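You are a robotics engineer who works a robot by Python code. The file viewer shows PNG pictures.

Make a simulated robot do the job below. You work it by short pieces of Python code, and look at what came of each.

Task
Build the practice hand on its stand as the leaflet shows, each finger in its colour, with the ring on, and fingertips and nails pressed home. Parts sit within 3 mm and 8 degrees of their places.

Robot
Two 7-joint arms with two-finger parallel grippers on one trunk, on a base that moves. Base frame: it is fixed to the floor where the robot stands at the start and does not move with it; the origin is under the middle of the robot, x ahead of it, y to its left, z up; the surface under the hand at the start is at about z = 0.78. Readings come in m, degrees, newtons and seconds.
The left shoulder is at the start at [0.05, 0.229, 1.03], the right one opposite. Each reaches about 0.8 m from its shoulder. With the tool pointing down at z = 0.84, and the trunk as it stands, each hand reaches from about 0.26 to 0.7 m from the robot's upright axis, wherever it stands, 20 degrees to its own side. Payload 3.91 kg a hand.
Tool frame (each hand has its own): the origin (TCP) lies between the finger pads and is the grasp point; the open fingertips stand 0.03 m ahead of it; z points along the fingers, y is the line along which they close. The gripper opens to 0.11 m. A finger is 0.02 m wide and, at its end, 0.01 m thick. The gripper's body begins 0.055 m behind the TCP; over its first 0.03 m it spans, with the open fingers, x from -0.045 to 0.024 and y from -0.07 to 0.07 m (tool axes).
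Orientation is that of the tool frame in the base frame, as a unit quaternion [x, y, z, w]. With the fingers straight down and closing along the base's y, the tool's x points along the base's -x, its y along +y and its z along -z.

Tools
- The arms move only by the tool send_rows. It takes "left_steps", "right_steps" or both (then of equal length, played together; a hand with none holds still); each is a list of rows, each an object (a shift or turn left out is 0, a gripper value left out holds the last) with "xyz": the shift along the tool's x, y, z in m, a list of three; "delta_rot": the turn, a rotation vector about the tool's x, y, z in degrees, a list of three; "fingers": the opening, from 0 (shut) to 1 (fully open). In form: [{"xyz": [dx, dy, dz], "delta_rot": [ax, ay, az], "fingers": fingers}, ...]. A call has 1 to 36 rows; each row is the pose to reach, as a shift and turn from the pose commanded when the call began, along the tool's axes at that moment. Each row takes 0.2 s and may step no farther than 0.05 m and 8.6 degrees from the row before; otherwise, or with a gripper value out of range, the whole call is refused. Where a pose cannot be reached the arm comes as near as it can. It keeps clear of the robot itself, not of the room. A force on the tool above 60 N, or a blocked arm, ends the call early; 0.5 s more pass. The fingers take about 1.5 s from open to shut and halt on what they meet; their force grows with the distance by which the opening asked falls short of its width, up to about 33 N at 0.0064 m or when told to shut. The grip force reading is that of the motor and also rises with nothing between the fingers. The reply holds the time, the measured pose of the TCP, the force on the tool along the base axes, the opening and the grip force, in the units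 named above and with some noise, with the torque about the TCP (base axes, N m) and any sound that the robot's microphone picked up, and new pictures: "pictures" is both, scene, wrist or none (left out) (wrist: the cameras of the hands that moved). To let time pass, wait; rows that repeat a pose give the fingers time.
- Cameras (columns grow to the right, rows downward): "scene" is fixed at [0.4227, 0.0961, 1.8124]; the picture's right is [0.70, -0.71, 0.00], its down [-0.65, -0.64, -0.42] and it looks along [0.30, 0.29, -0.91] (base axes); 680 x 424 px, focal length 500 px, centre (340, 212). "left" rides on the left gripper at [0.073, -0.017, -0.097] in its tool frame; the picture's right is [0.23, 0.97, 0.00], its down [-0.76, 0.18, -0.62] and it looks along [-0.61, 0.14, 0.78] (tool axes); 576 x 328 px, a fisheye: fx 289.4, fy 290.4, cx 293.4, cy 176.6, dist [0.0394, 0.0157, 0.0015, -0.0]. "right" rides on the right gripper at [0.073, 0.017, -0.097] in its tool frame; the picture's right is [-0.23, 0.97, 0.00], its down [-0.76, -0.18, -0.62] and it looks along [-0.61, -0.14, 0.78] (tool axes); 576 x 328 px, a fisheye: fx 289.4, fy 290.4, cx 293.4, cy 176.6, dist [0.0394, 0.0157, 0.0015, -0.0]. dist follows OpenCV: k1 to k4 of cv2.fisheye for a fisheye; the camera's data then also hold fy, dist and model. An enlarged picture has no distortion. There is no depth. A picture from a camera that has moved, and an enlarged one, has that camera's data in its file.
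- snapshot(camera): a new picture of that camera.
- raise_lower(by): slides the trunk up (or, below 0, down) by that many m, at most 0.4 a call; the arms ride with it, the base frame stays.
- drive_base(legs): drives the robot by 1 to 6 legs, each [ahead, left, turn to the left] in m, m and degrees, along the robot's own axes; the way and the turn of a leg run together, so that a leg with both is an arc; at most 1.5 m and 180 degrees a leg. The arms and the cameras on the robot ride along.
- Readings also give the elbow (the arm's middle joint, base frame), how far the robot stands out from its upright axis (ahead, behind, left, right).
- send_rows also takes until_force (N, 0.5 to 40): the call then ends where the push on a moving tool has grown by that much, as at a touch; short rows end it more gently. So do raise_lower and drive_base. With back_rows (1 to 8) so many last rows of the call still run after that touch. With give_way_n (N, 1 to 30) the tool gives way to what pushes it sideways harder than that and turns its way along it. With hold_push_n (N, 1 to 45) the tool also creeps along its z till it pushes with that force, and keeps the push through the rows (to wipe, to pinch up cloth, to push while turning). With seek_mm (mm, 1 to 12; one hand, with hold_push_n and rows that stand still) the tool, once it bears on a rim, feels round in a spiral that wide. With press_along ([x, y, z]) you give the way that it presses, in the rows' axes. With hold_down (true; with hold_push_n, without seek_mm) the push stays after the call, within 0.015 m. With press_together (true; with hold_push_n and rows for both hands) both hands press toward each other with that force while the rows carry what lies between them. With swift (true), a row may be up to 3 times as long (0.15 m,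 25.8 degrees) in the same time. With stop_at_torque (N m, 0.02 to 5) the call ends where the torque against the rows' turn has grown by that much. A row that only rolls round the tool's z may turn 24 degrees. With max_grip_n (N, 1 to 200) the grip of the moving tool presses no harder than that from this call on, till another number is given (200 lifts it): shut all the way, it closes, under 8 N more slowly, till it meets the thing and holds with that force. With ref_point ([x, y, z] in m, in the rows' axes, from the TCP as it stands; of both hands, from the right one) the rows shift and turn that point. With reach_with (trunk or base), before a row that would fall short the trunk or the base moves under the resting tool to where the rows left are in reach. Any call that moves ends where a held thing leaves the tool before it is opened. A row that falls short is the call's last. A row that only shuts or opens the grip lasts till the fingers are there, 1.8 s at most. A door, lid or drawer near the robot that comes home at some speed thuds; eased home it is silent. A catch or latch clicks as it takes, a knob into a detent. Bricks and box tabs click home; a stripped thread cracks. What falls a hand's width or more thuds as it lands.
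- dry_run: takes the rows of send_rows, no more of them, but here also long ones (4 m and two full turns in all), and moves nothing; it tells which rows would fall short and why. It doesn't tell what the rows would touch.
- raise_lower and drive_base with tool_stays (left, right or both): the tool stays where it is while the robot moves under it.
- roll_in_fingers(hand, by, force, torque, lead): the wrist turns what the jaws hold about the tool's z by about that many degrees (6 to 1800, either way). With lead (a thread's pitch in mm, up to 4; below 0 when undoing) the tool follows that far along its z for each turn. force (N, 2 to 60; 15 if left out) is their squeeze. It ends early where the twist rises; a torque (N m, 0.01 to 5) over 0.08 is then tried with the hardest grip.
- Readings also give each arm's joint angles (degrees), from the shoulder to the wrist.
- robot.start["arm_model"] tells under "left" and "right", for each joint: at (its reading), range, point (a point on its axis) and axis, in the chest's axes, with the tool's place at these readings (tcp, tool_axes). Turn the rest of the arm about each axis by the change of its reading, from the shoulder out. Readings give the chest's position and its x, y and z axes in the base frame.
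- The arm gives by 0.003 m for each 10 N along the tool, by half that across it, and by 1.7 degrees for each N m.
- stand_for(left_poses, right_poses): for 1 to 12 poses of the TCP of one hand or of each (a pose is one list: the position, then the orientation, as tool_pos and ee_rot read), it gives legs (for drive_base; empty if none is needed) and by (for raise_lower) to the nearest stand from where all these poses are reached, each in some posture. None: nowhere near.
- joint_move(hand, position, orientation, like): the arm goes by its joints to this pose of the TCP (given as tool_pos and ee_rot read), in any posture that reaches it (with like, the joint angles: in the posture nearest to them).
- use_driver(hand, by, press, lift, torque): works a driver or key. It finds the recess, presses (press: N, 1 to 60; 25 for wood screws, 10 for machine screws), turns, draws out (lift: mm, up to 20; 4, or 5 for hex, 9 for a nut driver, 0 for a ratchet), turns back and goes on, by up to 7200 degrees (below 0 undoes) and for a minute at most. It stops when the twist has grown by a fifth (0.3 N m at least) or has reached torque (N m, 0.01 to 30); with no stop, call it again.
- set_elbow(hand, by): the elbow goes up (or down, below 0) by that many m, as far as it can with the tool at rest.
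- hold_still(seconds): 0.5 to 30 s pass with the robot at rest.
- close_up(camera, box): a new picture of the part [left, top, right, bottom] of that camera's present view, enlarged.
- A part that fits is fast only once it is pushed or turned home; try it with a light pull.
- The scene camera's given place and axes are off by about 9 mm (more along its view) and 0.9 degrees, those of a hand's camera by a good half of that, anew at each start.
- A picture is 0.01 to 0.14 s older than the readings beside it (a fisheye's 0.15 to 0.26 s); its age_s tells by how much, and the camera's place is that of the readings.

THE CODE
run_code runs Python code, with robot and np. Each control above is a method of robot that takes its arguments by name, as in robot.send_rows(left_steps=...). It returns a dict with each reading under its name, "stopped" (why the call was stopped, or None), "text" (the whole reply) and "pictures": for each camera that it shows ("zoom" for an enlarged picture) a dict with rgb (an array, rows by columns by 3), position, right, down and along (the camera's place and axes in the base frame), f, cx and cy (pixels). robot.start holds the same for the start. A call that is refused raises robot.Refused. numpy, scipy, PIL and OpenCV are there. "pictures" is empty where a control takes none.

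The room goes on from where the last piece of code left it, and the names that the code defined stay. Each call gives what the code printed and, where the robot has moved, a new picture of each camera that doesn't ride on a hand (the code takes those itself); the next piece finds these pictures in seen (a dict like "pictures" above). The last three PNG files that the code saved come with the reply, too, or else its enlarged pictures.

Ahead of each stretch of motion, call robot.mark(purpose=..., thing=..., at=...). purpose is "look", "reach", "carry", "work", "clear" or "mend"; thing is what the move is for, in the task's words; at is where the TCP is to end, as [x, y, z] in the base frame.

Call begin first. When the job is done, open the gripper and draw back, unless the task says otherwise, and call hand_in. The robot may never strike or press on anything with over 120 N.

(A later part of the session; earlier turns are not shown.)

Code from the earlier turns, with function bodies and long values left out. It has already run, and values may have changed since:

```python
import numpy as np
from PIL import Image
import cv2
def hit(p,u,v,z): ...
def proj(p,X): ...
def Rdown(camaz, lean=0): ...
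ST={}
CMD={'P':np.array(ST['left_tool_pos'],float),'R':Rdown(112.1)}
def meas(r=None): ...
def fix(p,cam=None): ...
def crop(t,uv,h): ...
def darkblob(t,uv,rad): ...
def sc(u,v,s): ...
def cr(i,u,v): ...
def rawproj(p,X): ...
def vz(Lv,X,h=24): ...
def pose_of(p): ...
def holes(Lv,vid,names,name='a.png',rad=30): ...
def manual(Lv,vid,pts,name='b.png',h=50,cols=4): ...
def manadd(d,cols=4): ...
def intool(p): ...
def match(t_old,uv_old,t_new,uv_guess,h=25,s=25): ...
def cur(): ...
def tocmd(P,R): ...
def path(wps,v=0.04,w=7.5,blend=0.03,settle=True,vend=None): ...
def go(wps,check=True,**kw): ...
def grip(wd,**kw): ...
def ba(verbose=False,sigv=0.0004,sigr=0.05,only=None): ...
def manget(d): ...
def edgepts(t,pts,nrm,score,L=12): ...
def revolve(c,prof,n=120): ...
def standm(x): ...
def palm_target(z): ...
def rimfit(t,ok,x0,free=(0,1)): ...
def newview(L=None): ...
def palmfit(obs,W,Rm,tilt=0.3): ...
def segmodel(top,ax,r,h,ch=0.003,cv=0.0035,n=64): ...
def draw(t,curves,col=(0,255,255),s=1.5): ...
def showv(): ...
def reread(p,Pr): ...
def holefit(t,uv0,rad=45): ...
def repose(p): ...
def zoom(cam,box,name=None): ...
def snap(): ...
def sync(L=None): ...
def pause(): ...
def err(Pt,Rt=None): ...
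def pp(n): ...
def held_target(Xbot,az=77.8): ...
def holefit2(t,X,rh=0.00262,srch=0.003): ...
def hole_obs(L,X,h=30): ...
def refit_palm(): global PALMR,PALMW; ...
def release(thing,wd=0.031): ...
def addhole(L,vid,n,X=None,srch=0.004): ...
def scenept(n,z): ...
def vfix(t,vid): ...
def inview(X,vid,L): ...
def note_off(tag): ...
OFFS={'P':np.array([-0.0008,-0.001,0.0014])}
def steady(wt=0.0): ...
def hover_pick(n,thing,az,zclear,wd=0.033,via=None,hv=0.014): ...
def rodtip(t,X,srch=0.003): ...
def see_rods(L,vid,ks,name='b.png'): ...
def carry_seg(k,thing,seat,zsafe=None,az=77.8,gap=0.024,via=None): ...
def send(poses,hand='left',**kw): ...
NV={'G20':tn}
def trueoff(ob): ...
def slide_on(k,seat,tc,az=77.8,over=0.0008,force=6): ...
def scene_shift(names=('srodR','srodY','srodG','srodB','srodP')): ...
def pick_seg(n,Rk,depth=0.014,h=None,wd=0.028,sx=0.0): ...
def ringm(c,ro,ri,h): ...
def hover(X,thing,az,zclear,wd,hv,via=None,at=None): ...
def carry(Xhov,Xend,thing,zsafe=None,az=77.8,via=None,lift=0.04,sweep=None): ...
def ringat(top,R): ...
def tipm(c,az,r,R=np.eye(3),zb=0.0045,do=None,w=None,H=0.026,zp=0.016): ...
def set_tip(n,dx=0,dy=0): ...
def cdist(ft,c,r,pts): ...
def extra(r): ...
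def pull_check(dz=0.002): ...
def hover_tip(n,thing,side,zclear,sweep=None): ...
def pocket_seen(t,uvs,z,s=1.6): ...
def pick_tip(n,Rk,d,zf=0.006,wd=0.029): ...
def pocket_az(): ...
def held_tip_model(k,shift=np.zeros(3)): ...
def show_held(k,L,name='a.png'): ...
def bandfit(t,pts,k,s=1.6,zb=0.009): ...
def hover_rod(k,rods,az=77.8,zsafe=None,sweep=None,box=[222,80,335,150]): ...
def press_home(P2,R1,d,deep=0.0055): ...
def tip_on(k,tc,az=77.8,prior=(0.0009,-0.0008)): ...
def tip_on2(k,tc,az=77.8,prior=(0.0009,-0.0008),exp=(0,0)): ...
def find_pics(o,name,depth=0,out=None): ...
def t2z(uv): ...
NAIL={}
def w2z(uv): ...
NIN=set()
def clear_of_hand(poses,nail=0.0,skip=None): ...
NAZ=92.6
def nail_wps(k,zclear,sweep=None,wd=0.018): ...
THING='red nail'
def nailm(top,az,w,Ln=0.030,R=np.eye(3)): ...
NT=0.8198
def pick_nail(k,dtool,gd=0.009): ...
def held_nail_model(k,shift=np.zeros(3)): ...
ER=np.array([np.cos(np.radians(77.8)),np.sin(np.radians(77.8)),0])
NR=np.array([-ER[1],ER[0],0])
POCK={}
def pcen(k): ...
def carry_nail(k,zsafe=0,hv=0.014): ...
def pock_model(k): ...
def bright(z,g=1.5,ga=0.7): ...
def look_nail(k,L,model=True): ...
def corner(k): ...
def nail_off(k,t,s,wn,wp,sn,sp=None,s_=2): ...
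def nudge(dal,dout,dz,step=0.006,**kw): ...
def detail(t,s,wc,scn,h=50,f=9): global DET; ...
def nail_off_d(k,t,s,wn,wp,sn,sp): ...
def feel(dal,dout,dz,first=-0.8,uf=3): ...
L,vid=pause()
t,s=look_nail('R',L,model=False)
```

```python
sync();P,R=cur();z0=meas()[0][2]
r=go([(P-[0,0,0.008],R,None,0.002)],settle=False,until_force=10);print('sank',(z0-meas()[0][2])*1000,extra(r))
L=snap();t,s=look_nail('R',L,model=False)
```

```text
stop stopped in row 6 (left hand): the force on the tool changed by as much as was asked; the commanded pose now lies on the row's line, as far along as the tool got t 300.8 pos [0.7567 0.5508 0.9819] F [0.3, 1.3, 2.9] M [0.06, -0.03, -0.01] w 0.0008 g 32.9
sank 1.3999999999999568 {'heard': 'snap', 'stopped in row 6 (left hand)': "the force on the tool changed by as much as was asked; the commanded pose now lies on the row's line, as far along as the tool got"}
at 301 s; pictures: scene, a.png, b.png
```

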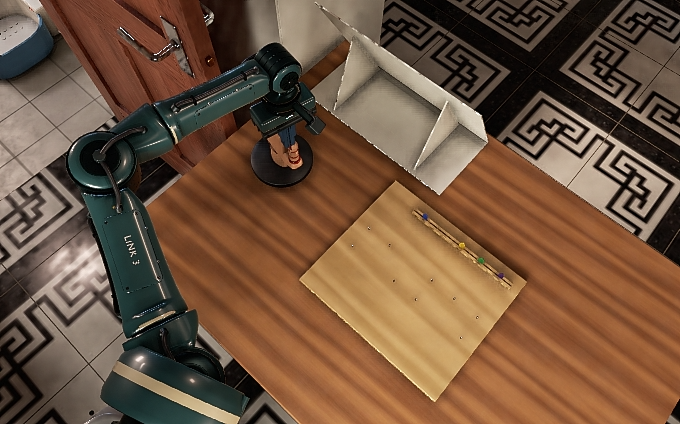

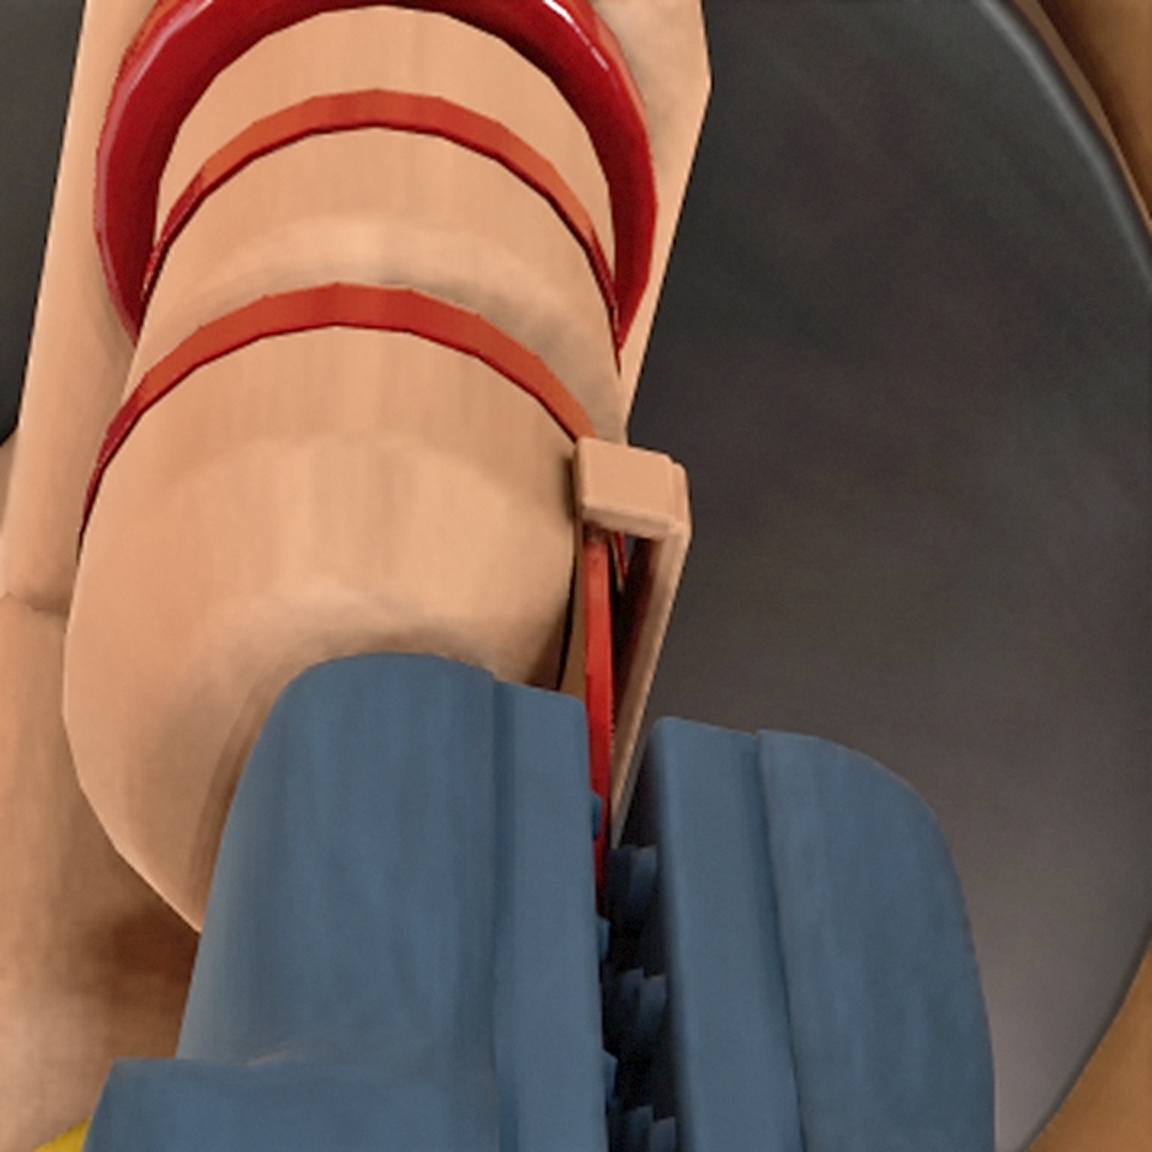

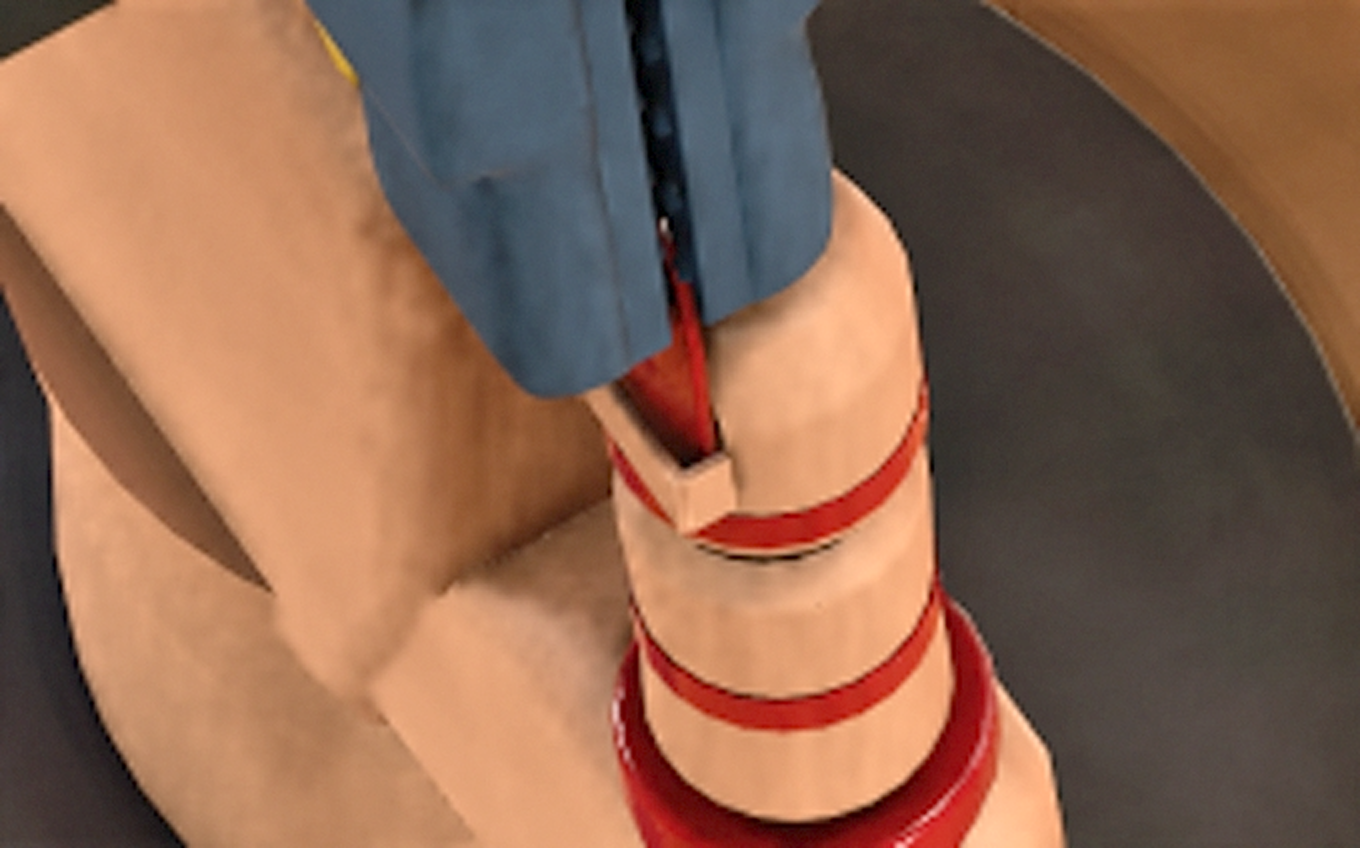

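```python
C=hit(fix(s),*sc(683,467,2),POCK['R']['z'])-corner('R');print('corner moved',np.round([C@ER*1000,C@NR*1000],2))
z0,r=pull_check(0.0013)
L=snap();t,s=look_nail('R',L,model=True)
```

```text
corner moved [-0.08  0.04]
pull: rose 0.0 F [1.4, 2.8, 0.5] {}
at 302 s; pictures: scene, a.png, b.png
```

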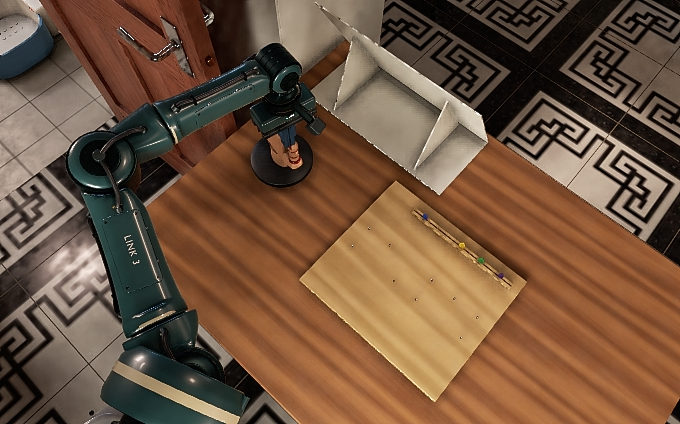

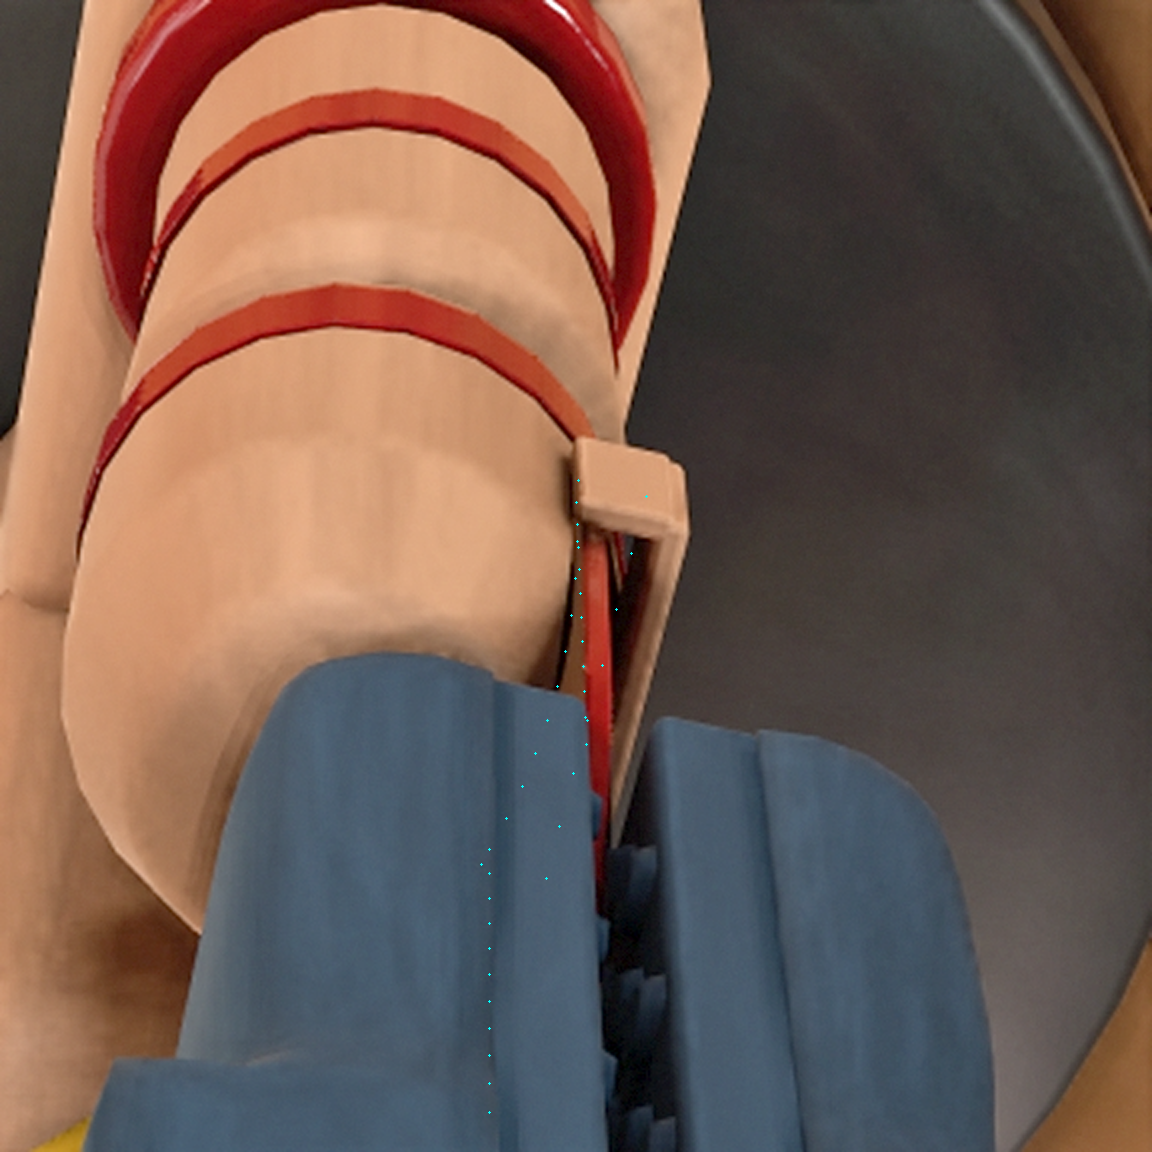

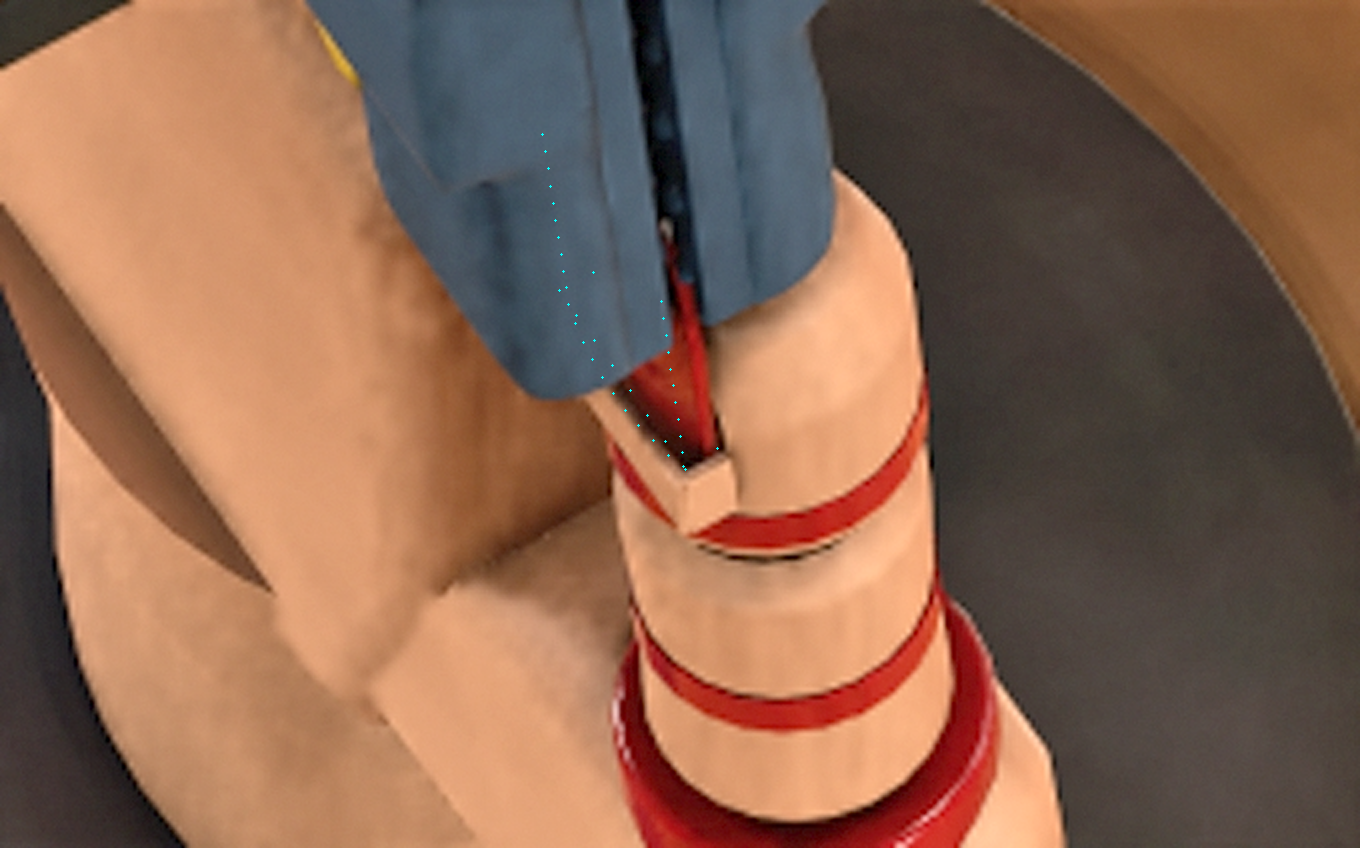

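```python
def pull_more(dz):
    z0=meas()[0][2];Pc=CMD['P']+[0,0,dz];r=send([(Pc,CMD['R'],None)]*3)
    print('pull: rose',round((meas()[0][2]-z0)*1000,2),'F',r['left_contact_force'],extra(r));return r['left_contact_force'][2]<-1.5 and meas()[0][2]-z0<0.0008
print(pull_more(0.0018))
```

```text
pull: rose 0.2 F [1.1, 2.0, -2.7] {}
True
at 302 s; pictures: scene
```

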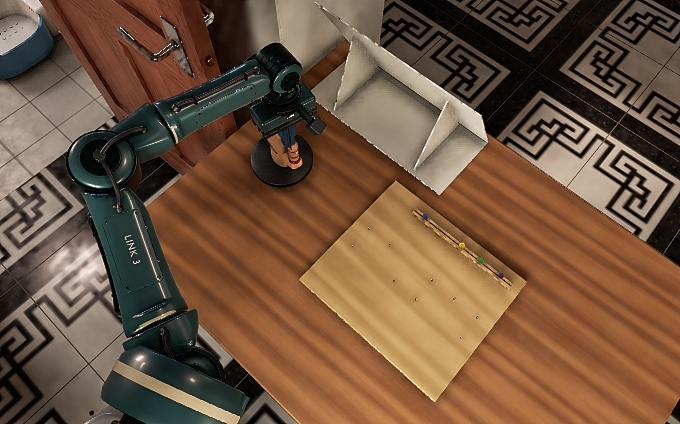

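```python
def to_nail(k,thing,zclear,done):
    global THING
    release(THING,0.012);NIN.add(done);steady();THING=thing
    wps,Hv,Rk=nail_wps(k,zclear,sweep=175.2,wd=0.016);ps=path(wps,blend=0.015,settle=False,w=8.0)
    cl=clear_of_hand(ps,skip=done);print(len(ps),cl,[ (p[0]-ps[0][0]).round(3).tolist() for p in ps[:5]]);assert cl[0]>4
    robot.mark(purpose='reach',thing=THING,at=(Hv-[0,0,0.017]).tolist())
    go(wps,blend=0.015,settle=False,w=8.0);L,vid=pause();note_off('nailhover');print(ST['left_joint angles'])
    X=np.r_[NAIL[k]['m'][:2]+[0.0001,0.0003],NT];t=vz(L,X-[0,0,0.012],28);NV[k+'h']=t
    Image.fromarray(draw(t,nailm(X,NAZ,NAIL[k]['w']-0.0004,Ln=0.031),s=1.8)).save('a.png')
    s=zoom('scene',[222,80,335,175],'b.png')
    return L,t
L,t=to_nail('Y','yellow nail',1.018,'R')
```

```text
stop None t 303.3 pos [0.7569 0.5504 0.982 ] F [0.4, -0.2, 0.4] M [-0.04, 0.0, -0.01] w 0.0117 g 0.0
26 (np.float64(7.2), (0, 'G')) [[0.0, 0.0, 0.0], [0.004, -0.009, 0.016], [0.01, -0.027, 0.014], [0.017, -0.045, 0.011], [0.024, -0.062, 0.008]]
stop None t 308.8 pos [0.9    0.1736 0.857 ] F [0.2, 0.6, -0.7] M [0.01, -0.03, 0.0] w 0.0153 g 0.0
nailhover off [-1.23 -2.34  0.4 ]
[59.9, 81.1, -67.5, 52.6, 91.1, -81.3, -49.1]
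at 309 s; pictures: scene, a.png, b.png
```

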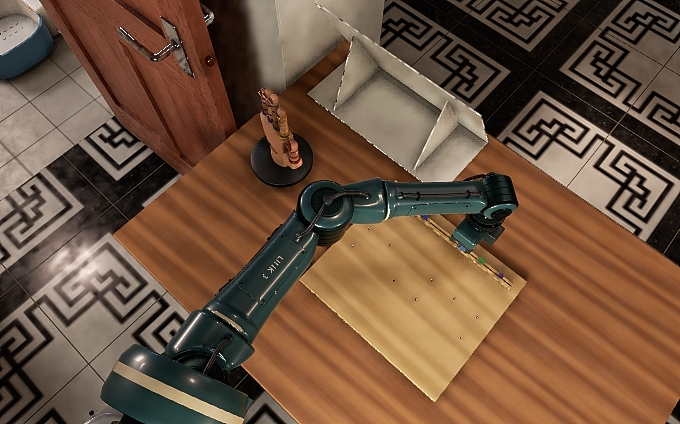

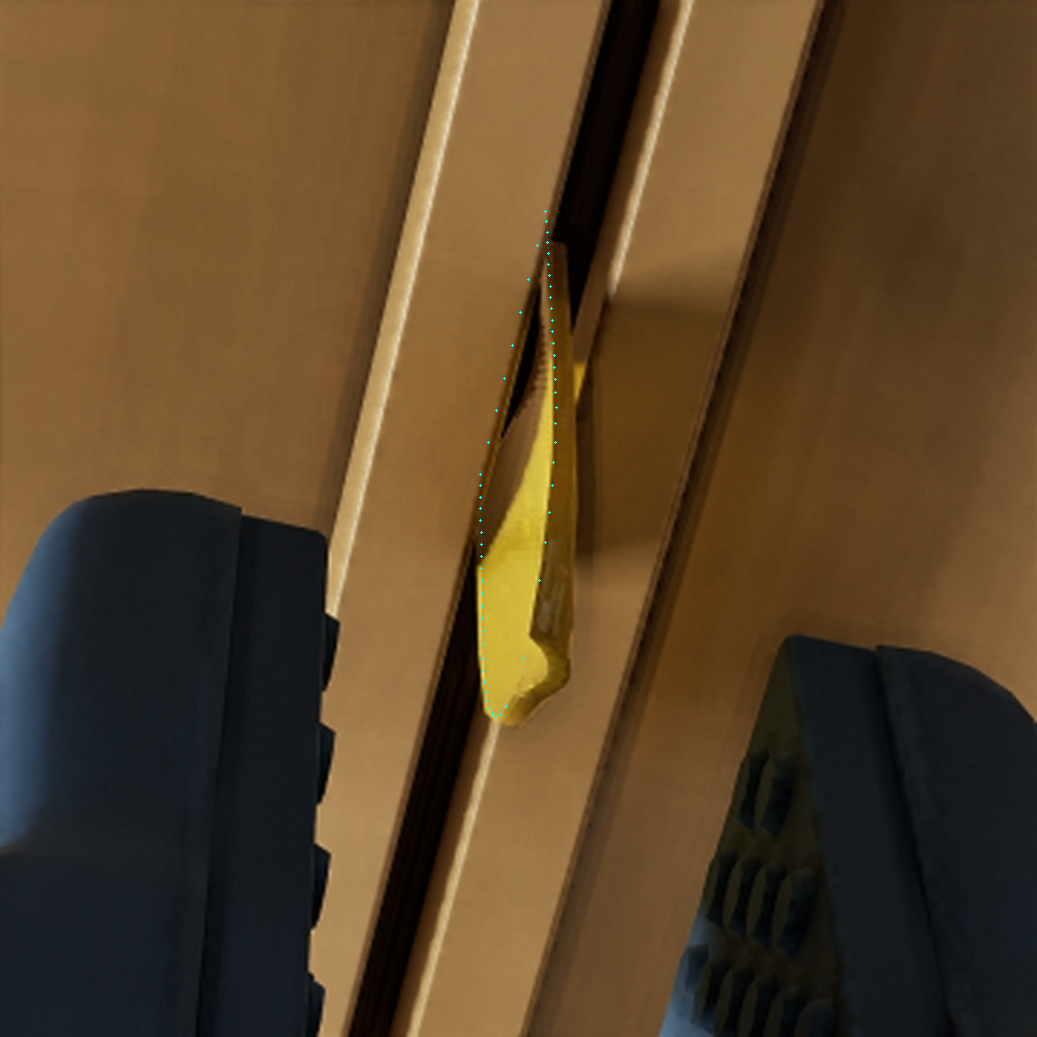

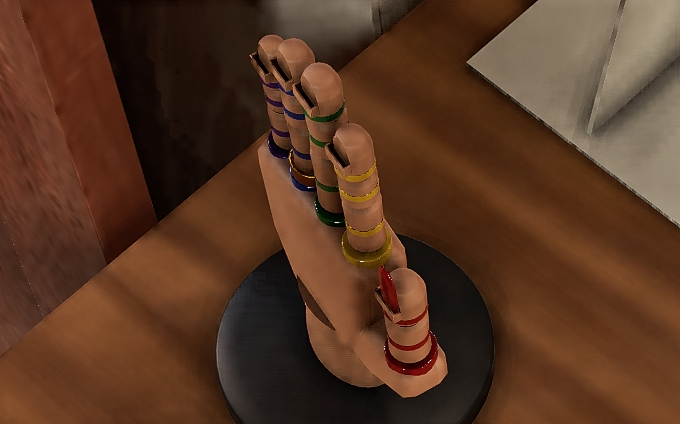

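```python
def slot_off(t,l0,r0,l1,r1,apex,s_=1.8):
    ft=fix(t);P,R=meas();T=lambda uv,z:R.T@(hit(ft,*sc(*uv,s_),z)-P)*1000
    a,b,c,d=[T(p,0.7955) for p in (l0,r0,l1,r1)];m0,m1=(a+b)/2,(c+d)/2;y=np.interp(0,[m1[0],m0[0]],[m1[1],m0[1]]);x=T(apex,0.8195)[0]-0.7
    print('slot y',round(y,2),'yaw',round(np.degrees(np.arctan2(m0[1]-m1[1],m0[0]-m1[0])),2),'apex x',round(x,2));return np.array([x,y])/1000
dt=slot_off(t,(610,0),(680,0),(348,1036),(407,1036),(558,675))
L=pick_nail('Y',dt)
m,b=held_nail_model('Y');t=vz(L,b+[0,0,0.012],26);Image.fromarray(draw(t,m,s=1.8)).save('a.png')
```

```text
slot y 1.76 yaw 0.05 apex x 1.09
stop None t 310.4 pos [0.9011 0.1748 0.8377] F [-0.1, -0.9, -0.1] M [-0.03, 0.01, 0.0] w 0.0111 g 0.0
err mm [-0.61  0.03 -2.1 ] in tool [ 0.07 -0.61  2.1 ] [-0.32 -0.01 -0.01]
pick off [-1.84 -2.31 -1.7 ]
stop None t 311.0 pos [0.9008 0.1747 0.8377] F [-0.5, 0.5, 0.7] M [0.03, 0.03, -0.01] w 0.0009 g 32.9
{'top': array([-0.0001,  0.    ,  0.0179]), 'ax': array([-0.0042,  0.    , -1.    ]), 'h': 0.031}
at 311 s; pictures: scene, a.png
```

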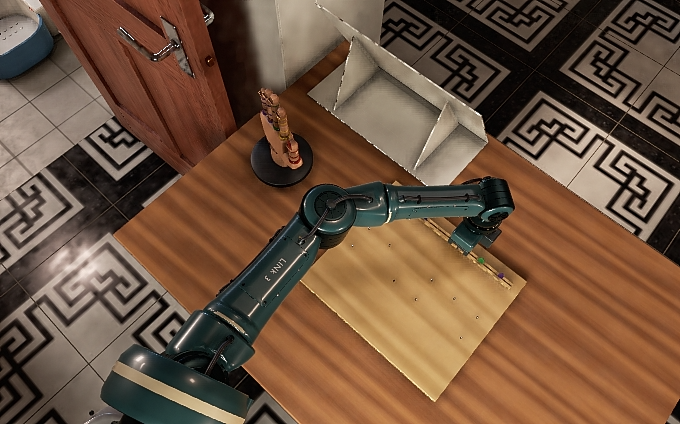

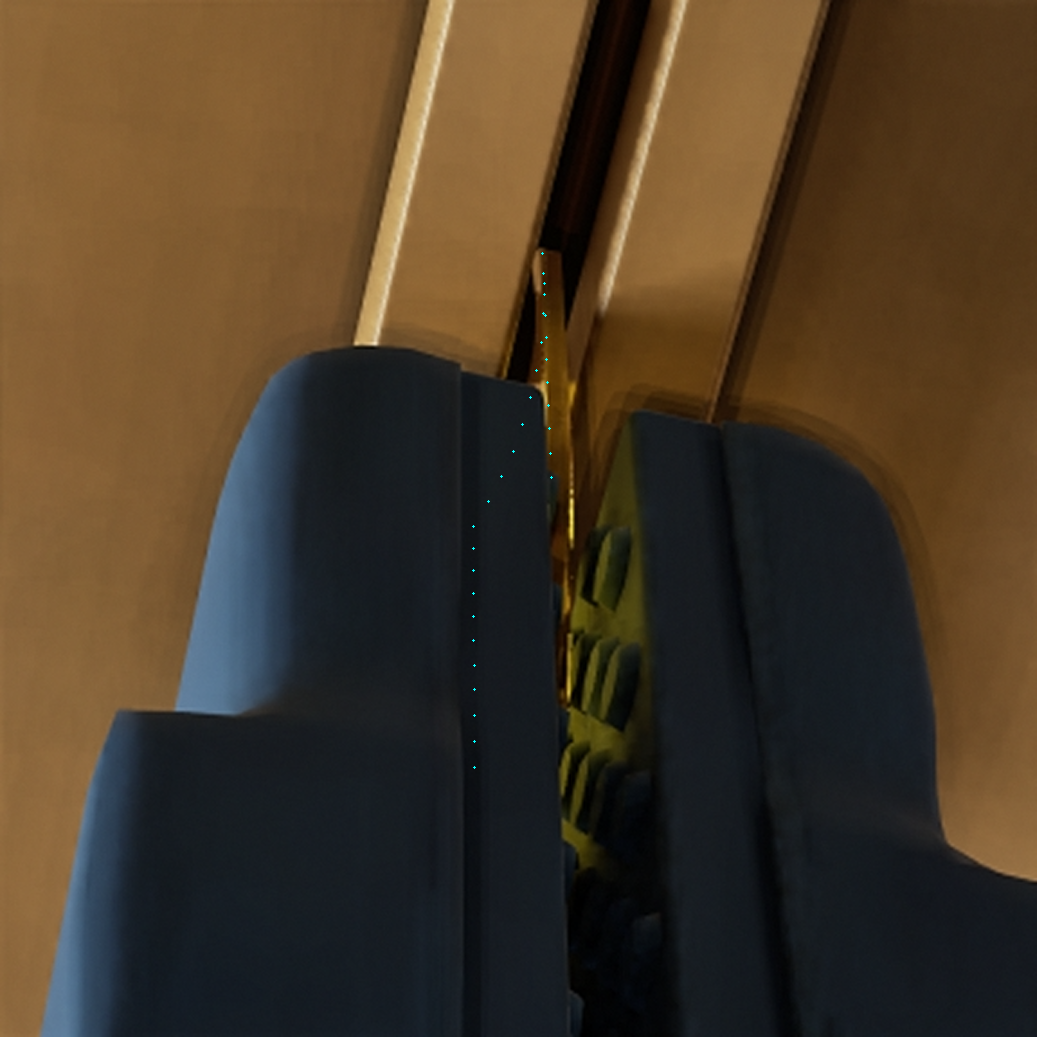

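```python
PRE=np.array([0.0014,-0.0015,0])
def carry_nail(k,zsafe=0,hv=0.005,out=0.0012):
    steady();P,R=cur();Ph,Rh=held_target(pcen(k)+NR*out+[0,0,hv],257.8);Ph=Ph-PRE
    ztop=max(Ph[2]+0.026,zsafe);e_=np.r_[(P-Ph)[:2]/np.linalg.norm((P-Ph)[:2]),0];Q=np.r_[Ph[:2],ztop-0.003]+e_*0.09
    A=P+[0,0,0.035];Rm=Rdown(175.2)
    wps=[(P+[0,0,0.012],R,None,0.012),(A,R,None,0.025),((A+Q)/2+[0,0,0.02],Rm,None),(Q,Rh,None),(np.r_[Ph[:2],ztop],Rh,None,0.03),(Ph+[0,0,0.012],Rh,None,0.012),(Ph,Rh,None,0.007)]
    ps=path(wps,blend=0.02,settle=False,w=8.0);cl=clear_of_hand(ps,nail=0.022,skip=k);print(len(ps),cl,[((p[0]-Ph)*1000).round(1).tolist() for p in ps[-7:]])
    assert cl[0]>4
    robot.mark(purpose='carry',thing=THING,at=held_target(pcen(k)-[0,0,0.005],257.8)[0].tolist())
    go(wps,blend=0.02,settle=False,w=8.0);L,vid=pause();err(Ph,Rh);note_off('hov');print(ST['left_joint angles'],ST['left_contact_force'])
    return L
def auto_detail(k,t,s,h=60,f=7.5):
    C=corner(k)+[0,0,0.003]-NR*0.001
    detail(t,s,(proj(fix(t),C-[0.0014,-0.0023,0])+.5)*2,(proj(fix(s),C)+.5)*2,h,f)
L=carry_nail('Y',zsafe=1.085);t,s=look_nail('Y',L,model=False);auto_detail('Y',t,s)
```

```text
30 (np.float64(2.4), (29, 'G')) [[26.0, -73.6, 23.0], [16.4, -46.1, 24.4], [6.8, -18.5, 25.3], [0.2, 0.5, 20.6], [0.2, 0.5, 10.2], [0.2, 0.5, 3.4], [0.2, 0.5, 0.0]]
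Traceback (most recent call last):
  File "code143", line 15, in <module>
    L=carry_nail('Y',zsafe=1.085);t,s=look_nail('Y',L,model=False);auto_detail('Y',t,s)
  File "code143", line 8, in carry_nail
    assert cl[0]>4
           ^^^^^^^
AssertionError
at 311 s; pictures: none, as the robot has not moved
```

```python
def carry_nail(k,zsafe=0,hv=0.005,out=0.0012):
    steady();P,R=cur();Ph,Rh=held_target(pcen(k)+NR*out+[0,0,hv],257.8);Ph=Ph-PRE
    ztop=max(Ph[2]+0.026,zsafe);e_=np.r_[(P-Ph)[:2]/np.linalg.norm((P-Ph)[:2]),0];Q=np.r_[Ph[:2],ztop-0.003]+e_*0.09
    A=P+[0,0,0.035];Rm=Rdown(175.2)
    wps=[(P+[0,0,0.012],R,None,0.012),(A,R,None,0.025),((A+Q)/2+[0,0,0.02],Rm,None),(Q,Rh,None),(np.r_[Ph[:2],ztop],Rh,None,0.025),(Ph+[0,0,0.012],Rh,None,0.010),(Ph,Rh,None,0.006)]
    ps=path(wps,blend=0.02,settle=False,w=8.0);cl=clear_of_hand([(p[0]+PRE+OFFS['P'],p[1],p[2]) for p in ps],nail=0.022,skip=k);print(len(ps),cl,[((p[0]-Ph)*1000).round(1).tolist() for p in ps[-7:]])
    assert cl[0]>3
    robot.mark(purpose='carry',thing=THING,at=held_target(pcen(k)-[0,0,0.005],257.8)[0].tolist())
    go(wps,blend=0.02,settle=False,w=8.0);L,vid=pause();err(Ph,Rh);note_off('hov');print(ST['left_joint angles'],ST['left_contact_force'])
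    return L
L=carry_nail('Y',zsafe=1.09);t,s=look_nail('Y',L,model=False);auto_detail('Y',t,s)
```

```text
31 (np.float64(4.2), (29, 'G')) [[16.9, -47.5, 26.0], [8.8, -24.3, 26.8], [0.8, -1.4, 26.2], [0.2, 0.5, 16.6], [0.2, 0.5, 8.8], [0.2, 0.5, 2.9], [0.2, 0.5, 0.0]]
stop None t 317.6 pos [0.7627 0.5813 1.0626] F [0.3, 0.0, 0.2] M [0.0, 0.03, 0.03] w 0.0009 g 33.2
err mm [ 0.97 -0.16  0.34] in tool [-0.05 -0.98 -0.35] [0.3  0.14 0.27]
hov off [ 0.77 -0.66  0.34]
[69.9, 140.5, -72.3, 69.2, 102.4, -99.5, 78.1] [0.0, -0.9, 0.5]
at 318 s; pictures: scene, a.png, b.png, c.png
```

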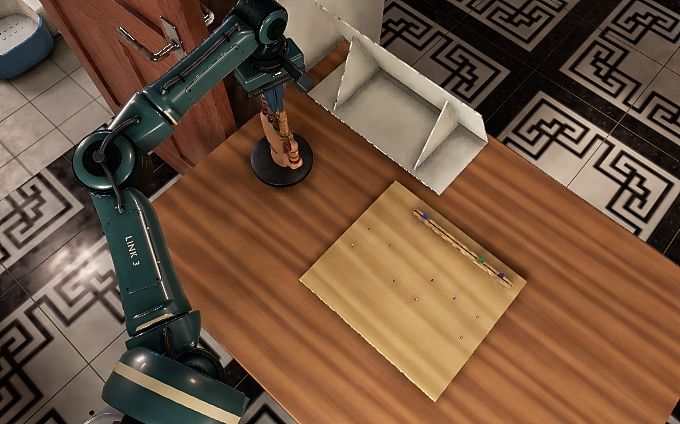

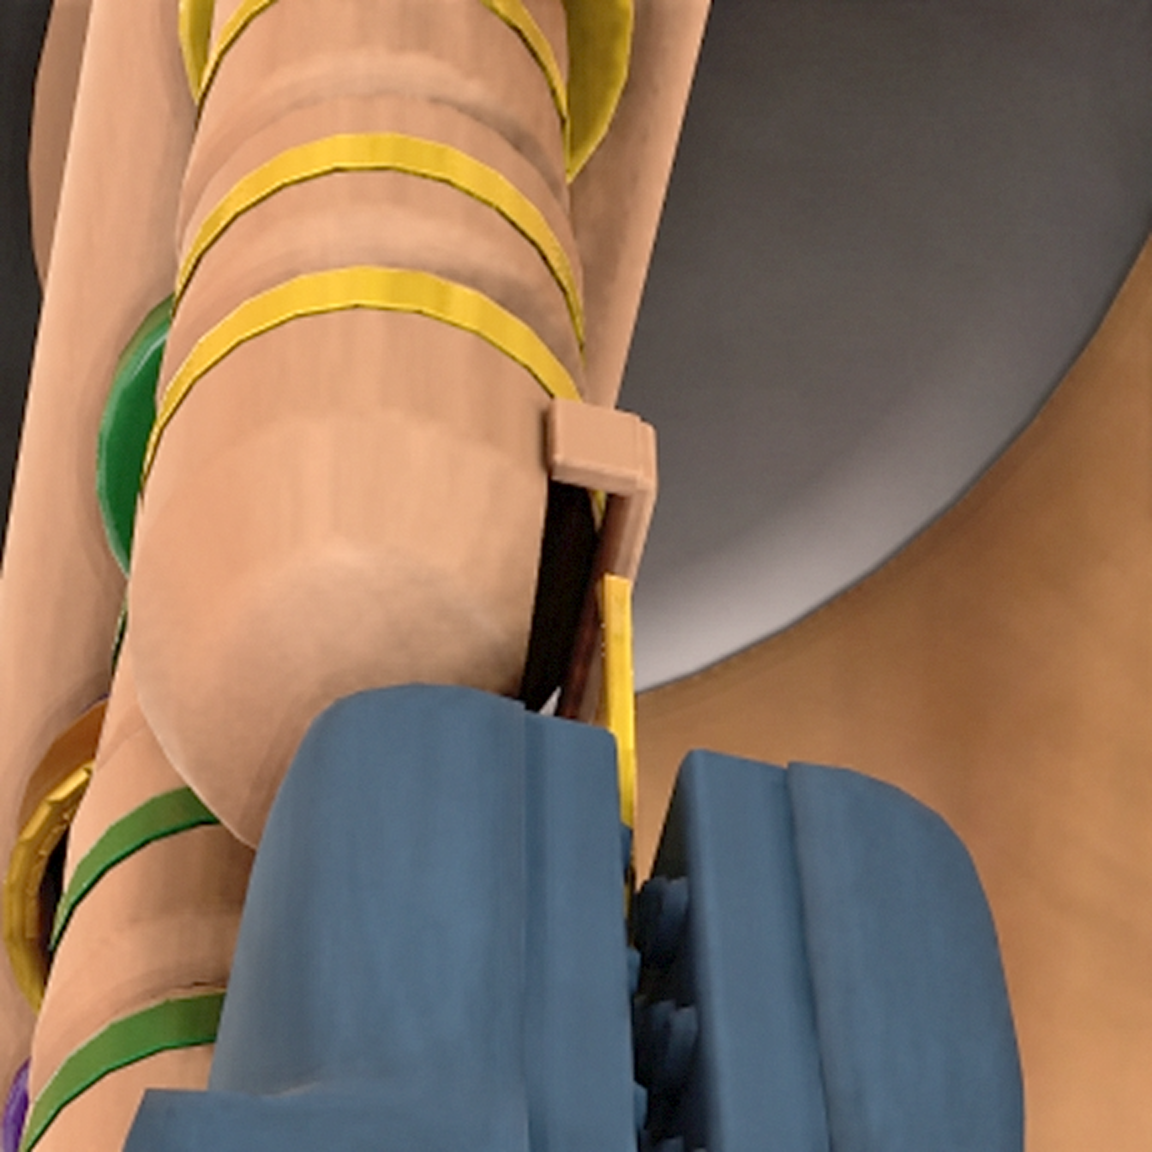

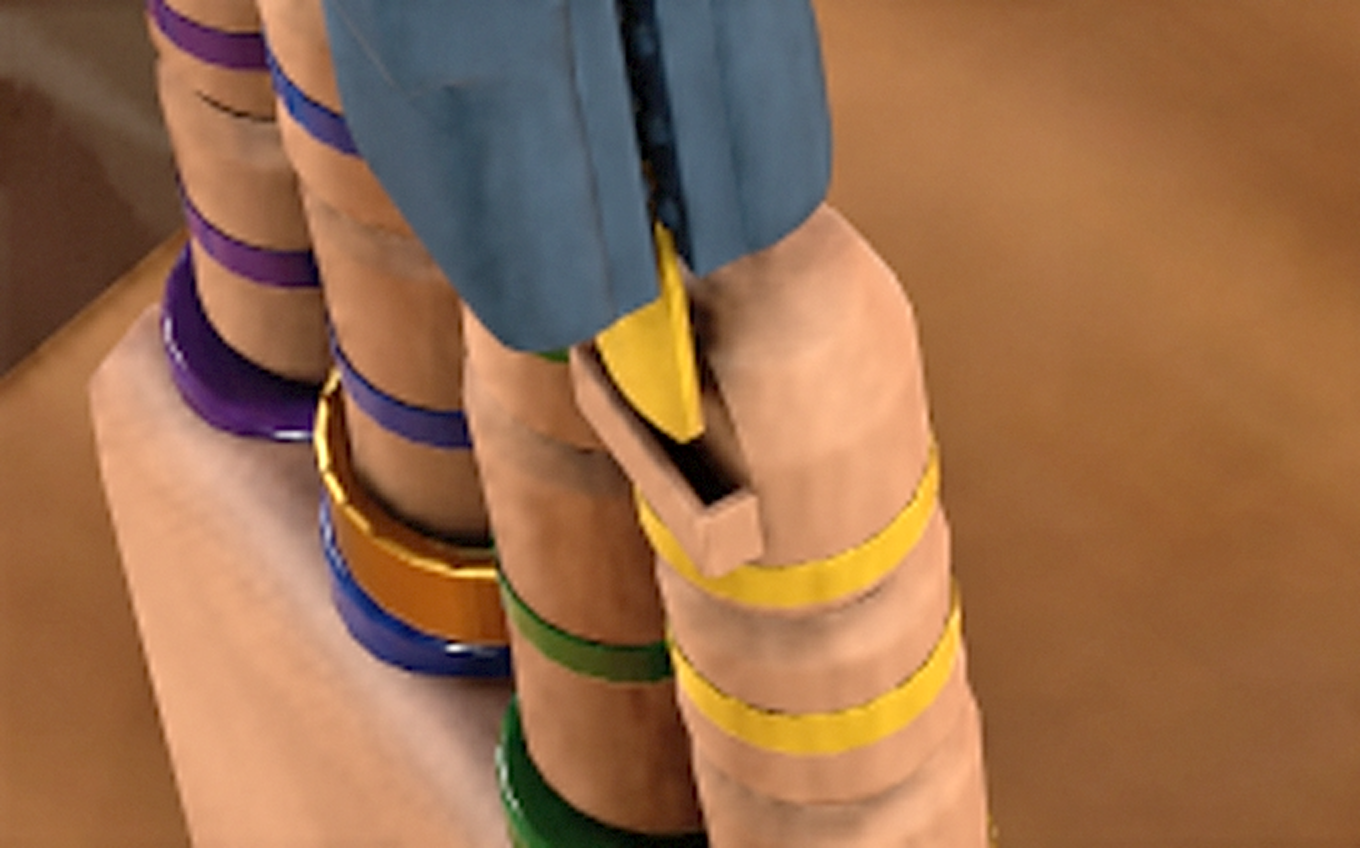

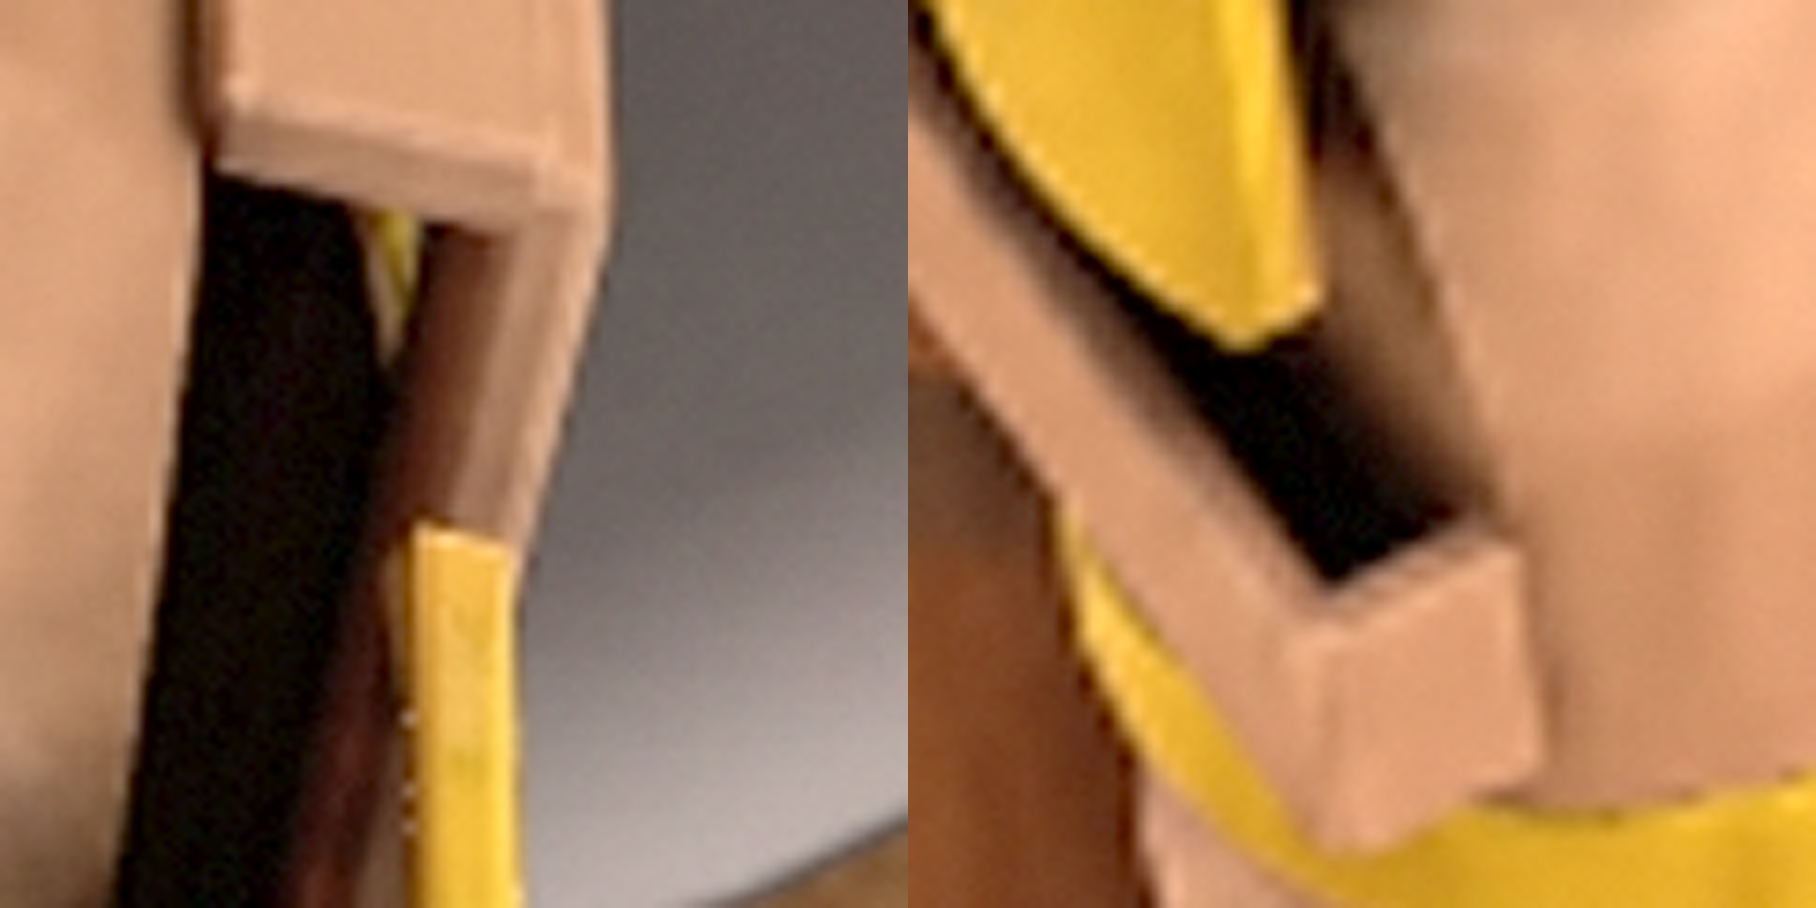

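```python
loc=nail_off_d('Y',t,s,(461,531),(527,236),(1286,332),(1330,603))
```

```text
true-read [ 1.11 -1.36  0.  ] true-CMD [ 1.88 -2.02  0.34] res 0.16 corner in tool [ 6.48  0.05 48.57] 
nail corner from pocket corner (along, out, up) [ 0.94 -0.5   5.66] want (0.45,-1.7)
   wrist at model z [ 0.92 -0.55  5.35]
   scene at model z [ 1.31 -0.53  5.35]
at 318 s; pictures: none, as the robot has not moved
```

```python
def feel(dal,dout,dz,first=-2.0,uf=3):
    sync();P,R=cur();d=(ER*dal+NR*dout)/1000;Pn=P+d+[0,0,dz/1000]
    r=go([(P+d+[0,0,first/1000],R,None,0.002),(Pn,R,None,0.0022)],blend=0.0003,settle=False,until_force=uf);e=(meas()[0]-Pn)*1000
    print('lag along/out/up',np.round([e@ER,e@NR,e[2]],2),extra(r));return r,e
def seat_nail(k,loc,dal,dout):
    robot.mark(purpose='work',thing=THING,at=(meas()[0]-[0,0,(loc[2]+5)/1000]).tolist())
    r,e=feel(dal,dout,-(loc[2]+3.3),first=-min(2.0,loc[2]*0.35))
    if r['stopped'] or r['left_contact_force'][2]>2.0: print('BLOCKED?');return False
    return press_nail()
def press_nail(deep=0.0065):
    sync();P,R=cur();z0=meas()[0][2]
    r=go([(P-[0,0,deep],R,None,0.002)],settle=False,until_force=10);print('sank',round((z0-meas()[0][2])*1000,2),extra(r).get('heard'))
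    if 'snap' not in str(extra(r)): print('NO SNAP');return False
    fz=r['left_contact_force'][2]
    return pull_more(min(0.006,(max(fz,0)+3.5)/2000))
ok=seat_nail('Y',loc,-0.55,-1.45);print(ok)
L=snap();t,s=look_nail('Y',L,model=False)
```

```text
stop None t 319.5 pos [0.7639 0.5804 1.0533] F [0.3, 0.0, 1.0] M [0.01, -0.03, -0.02] w 0.0009 g 33.2
lag along/out/up [-0.08  0.09 -0.44] {}
stop stopped in row 5 (left hand): the force on the tool changed by as much as was asked; the commanded pose now lies on the row's line, as far along as the tool got t 321.2 pos [0.7641 0.5811 1.0519] F [0.0, 1.8, 3.1] M [0.09, -0.02, 0.02] w 0.0009 g 33.0
sank 1.4 snap
pull: rose 0.2 F [0.4, 2.6, -4.5] {}
True
at 322 s; pictures: scene, a.png, b.png
```

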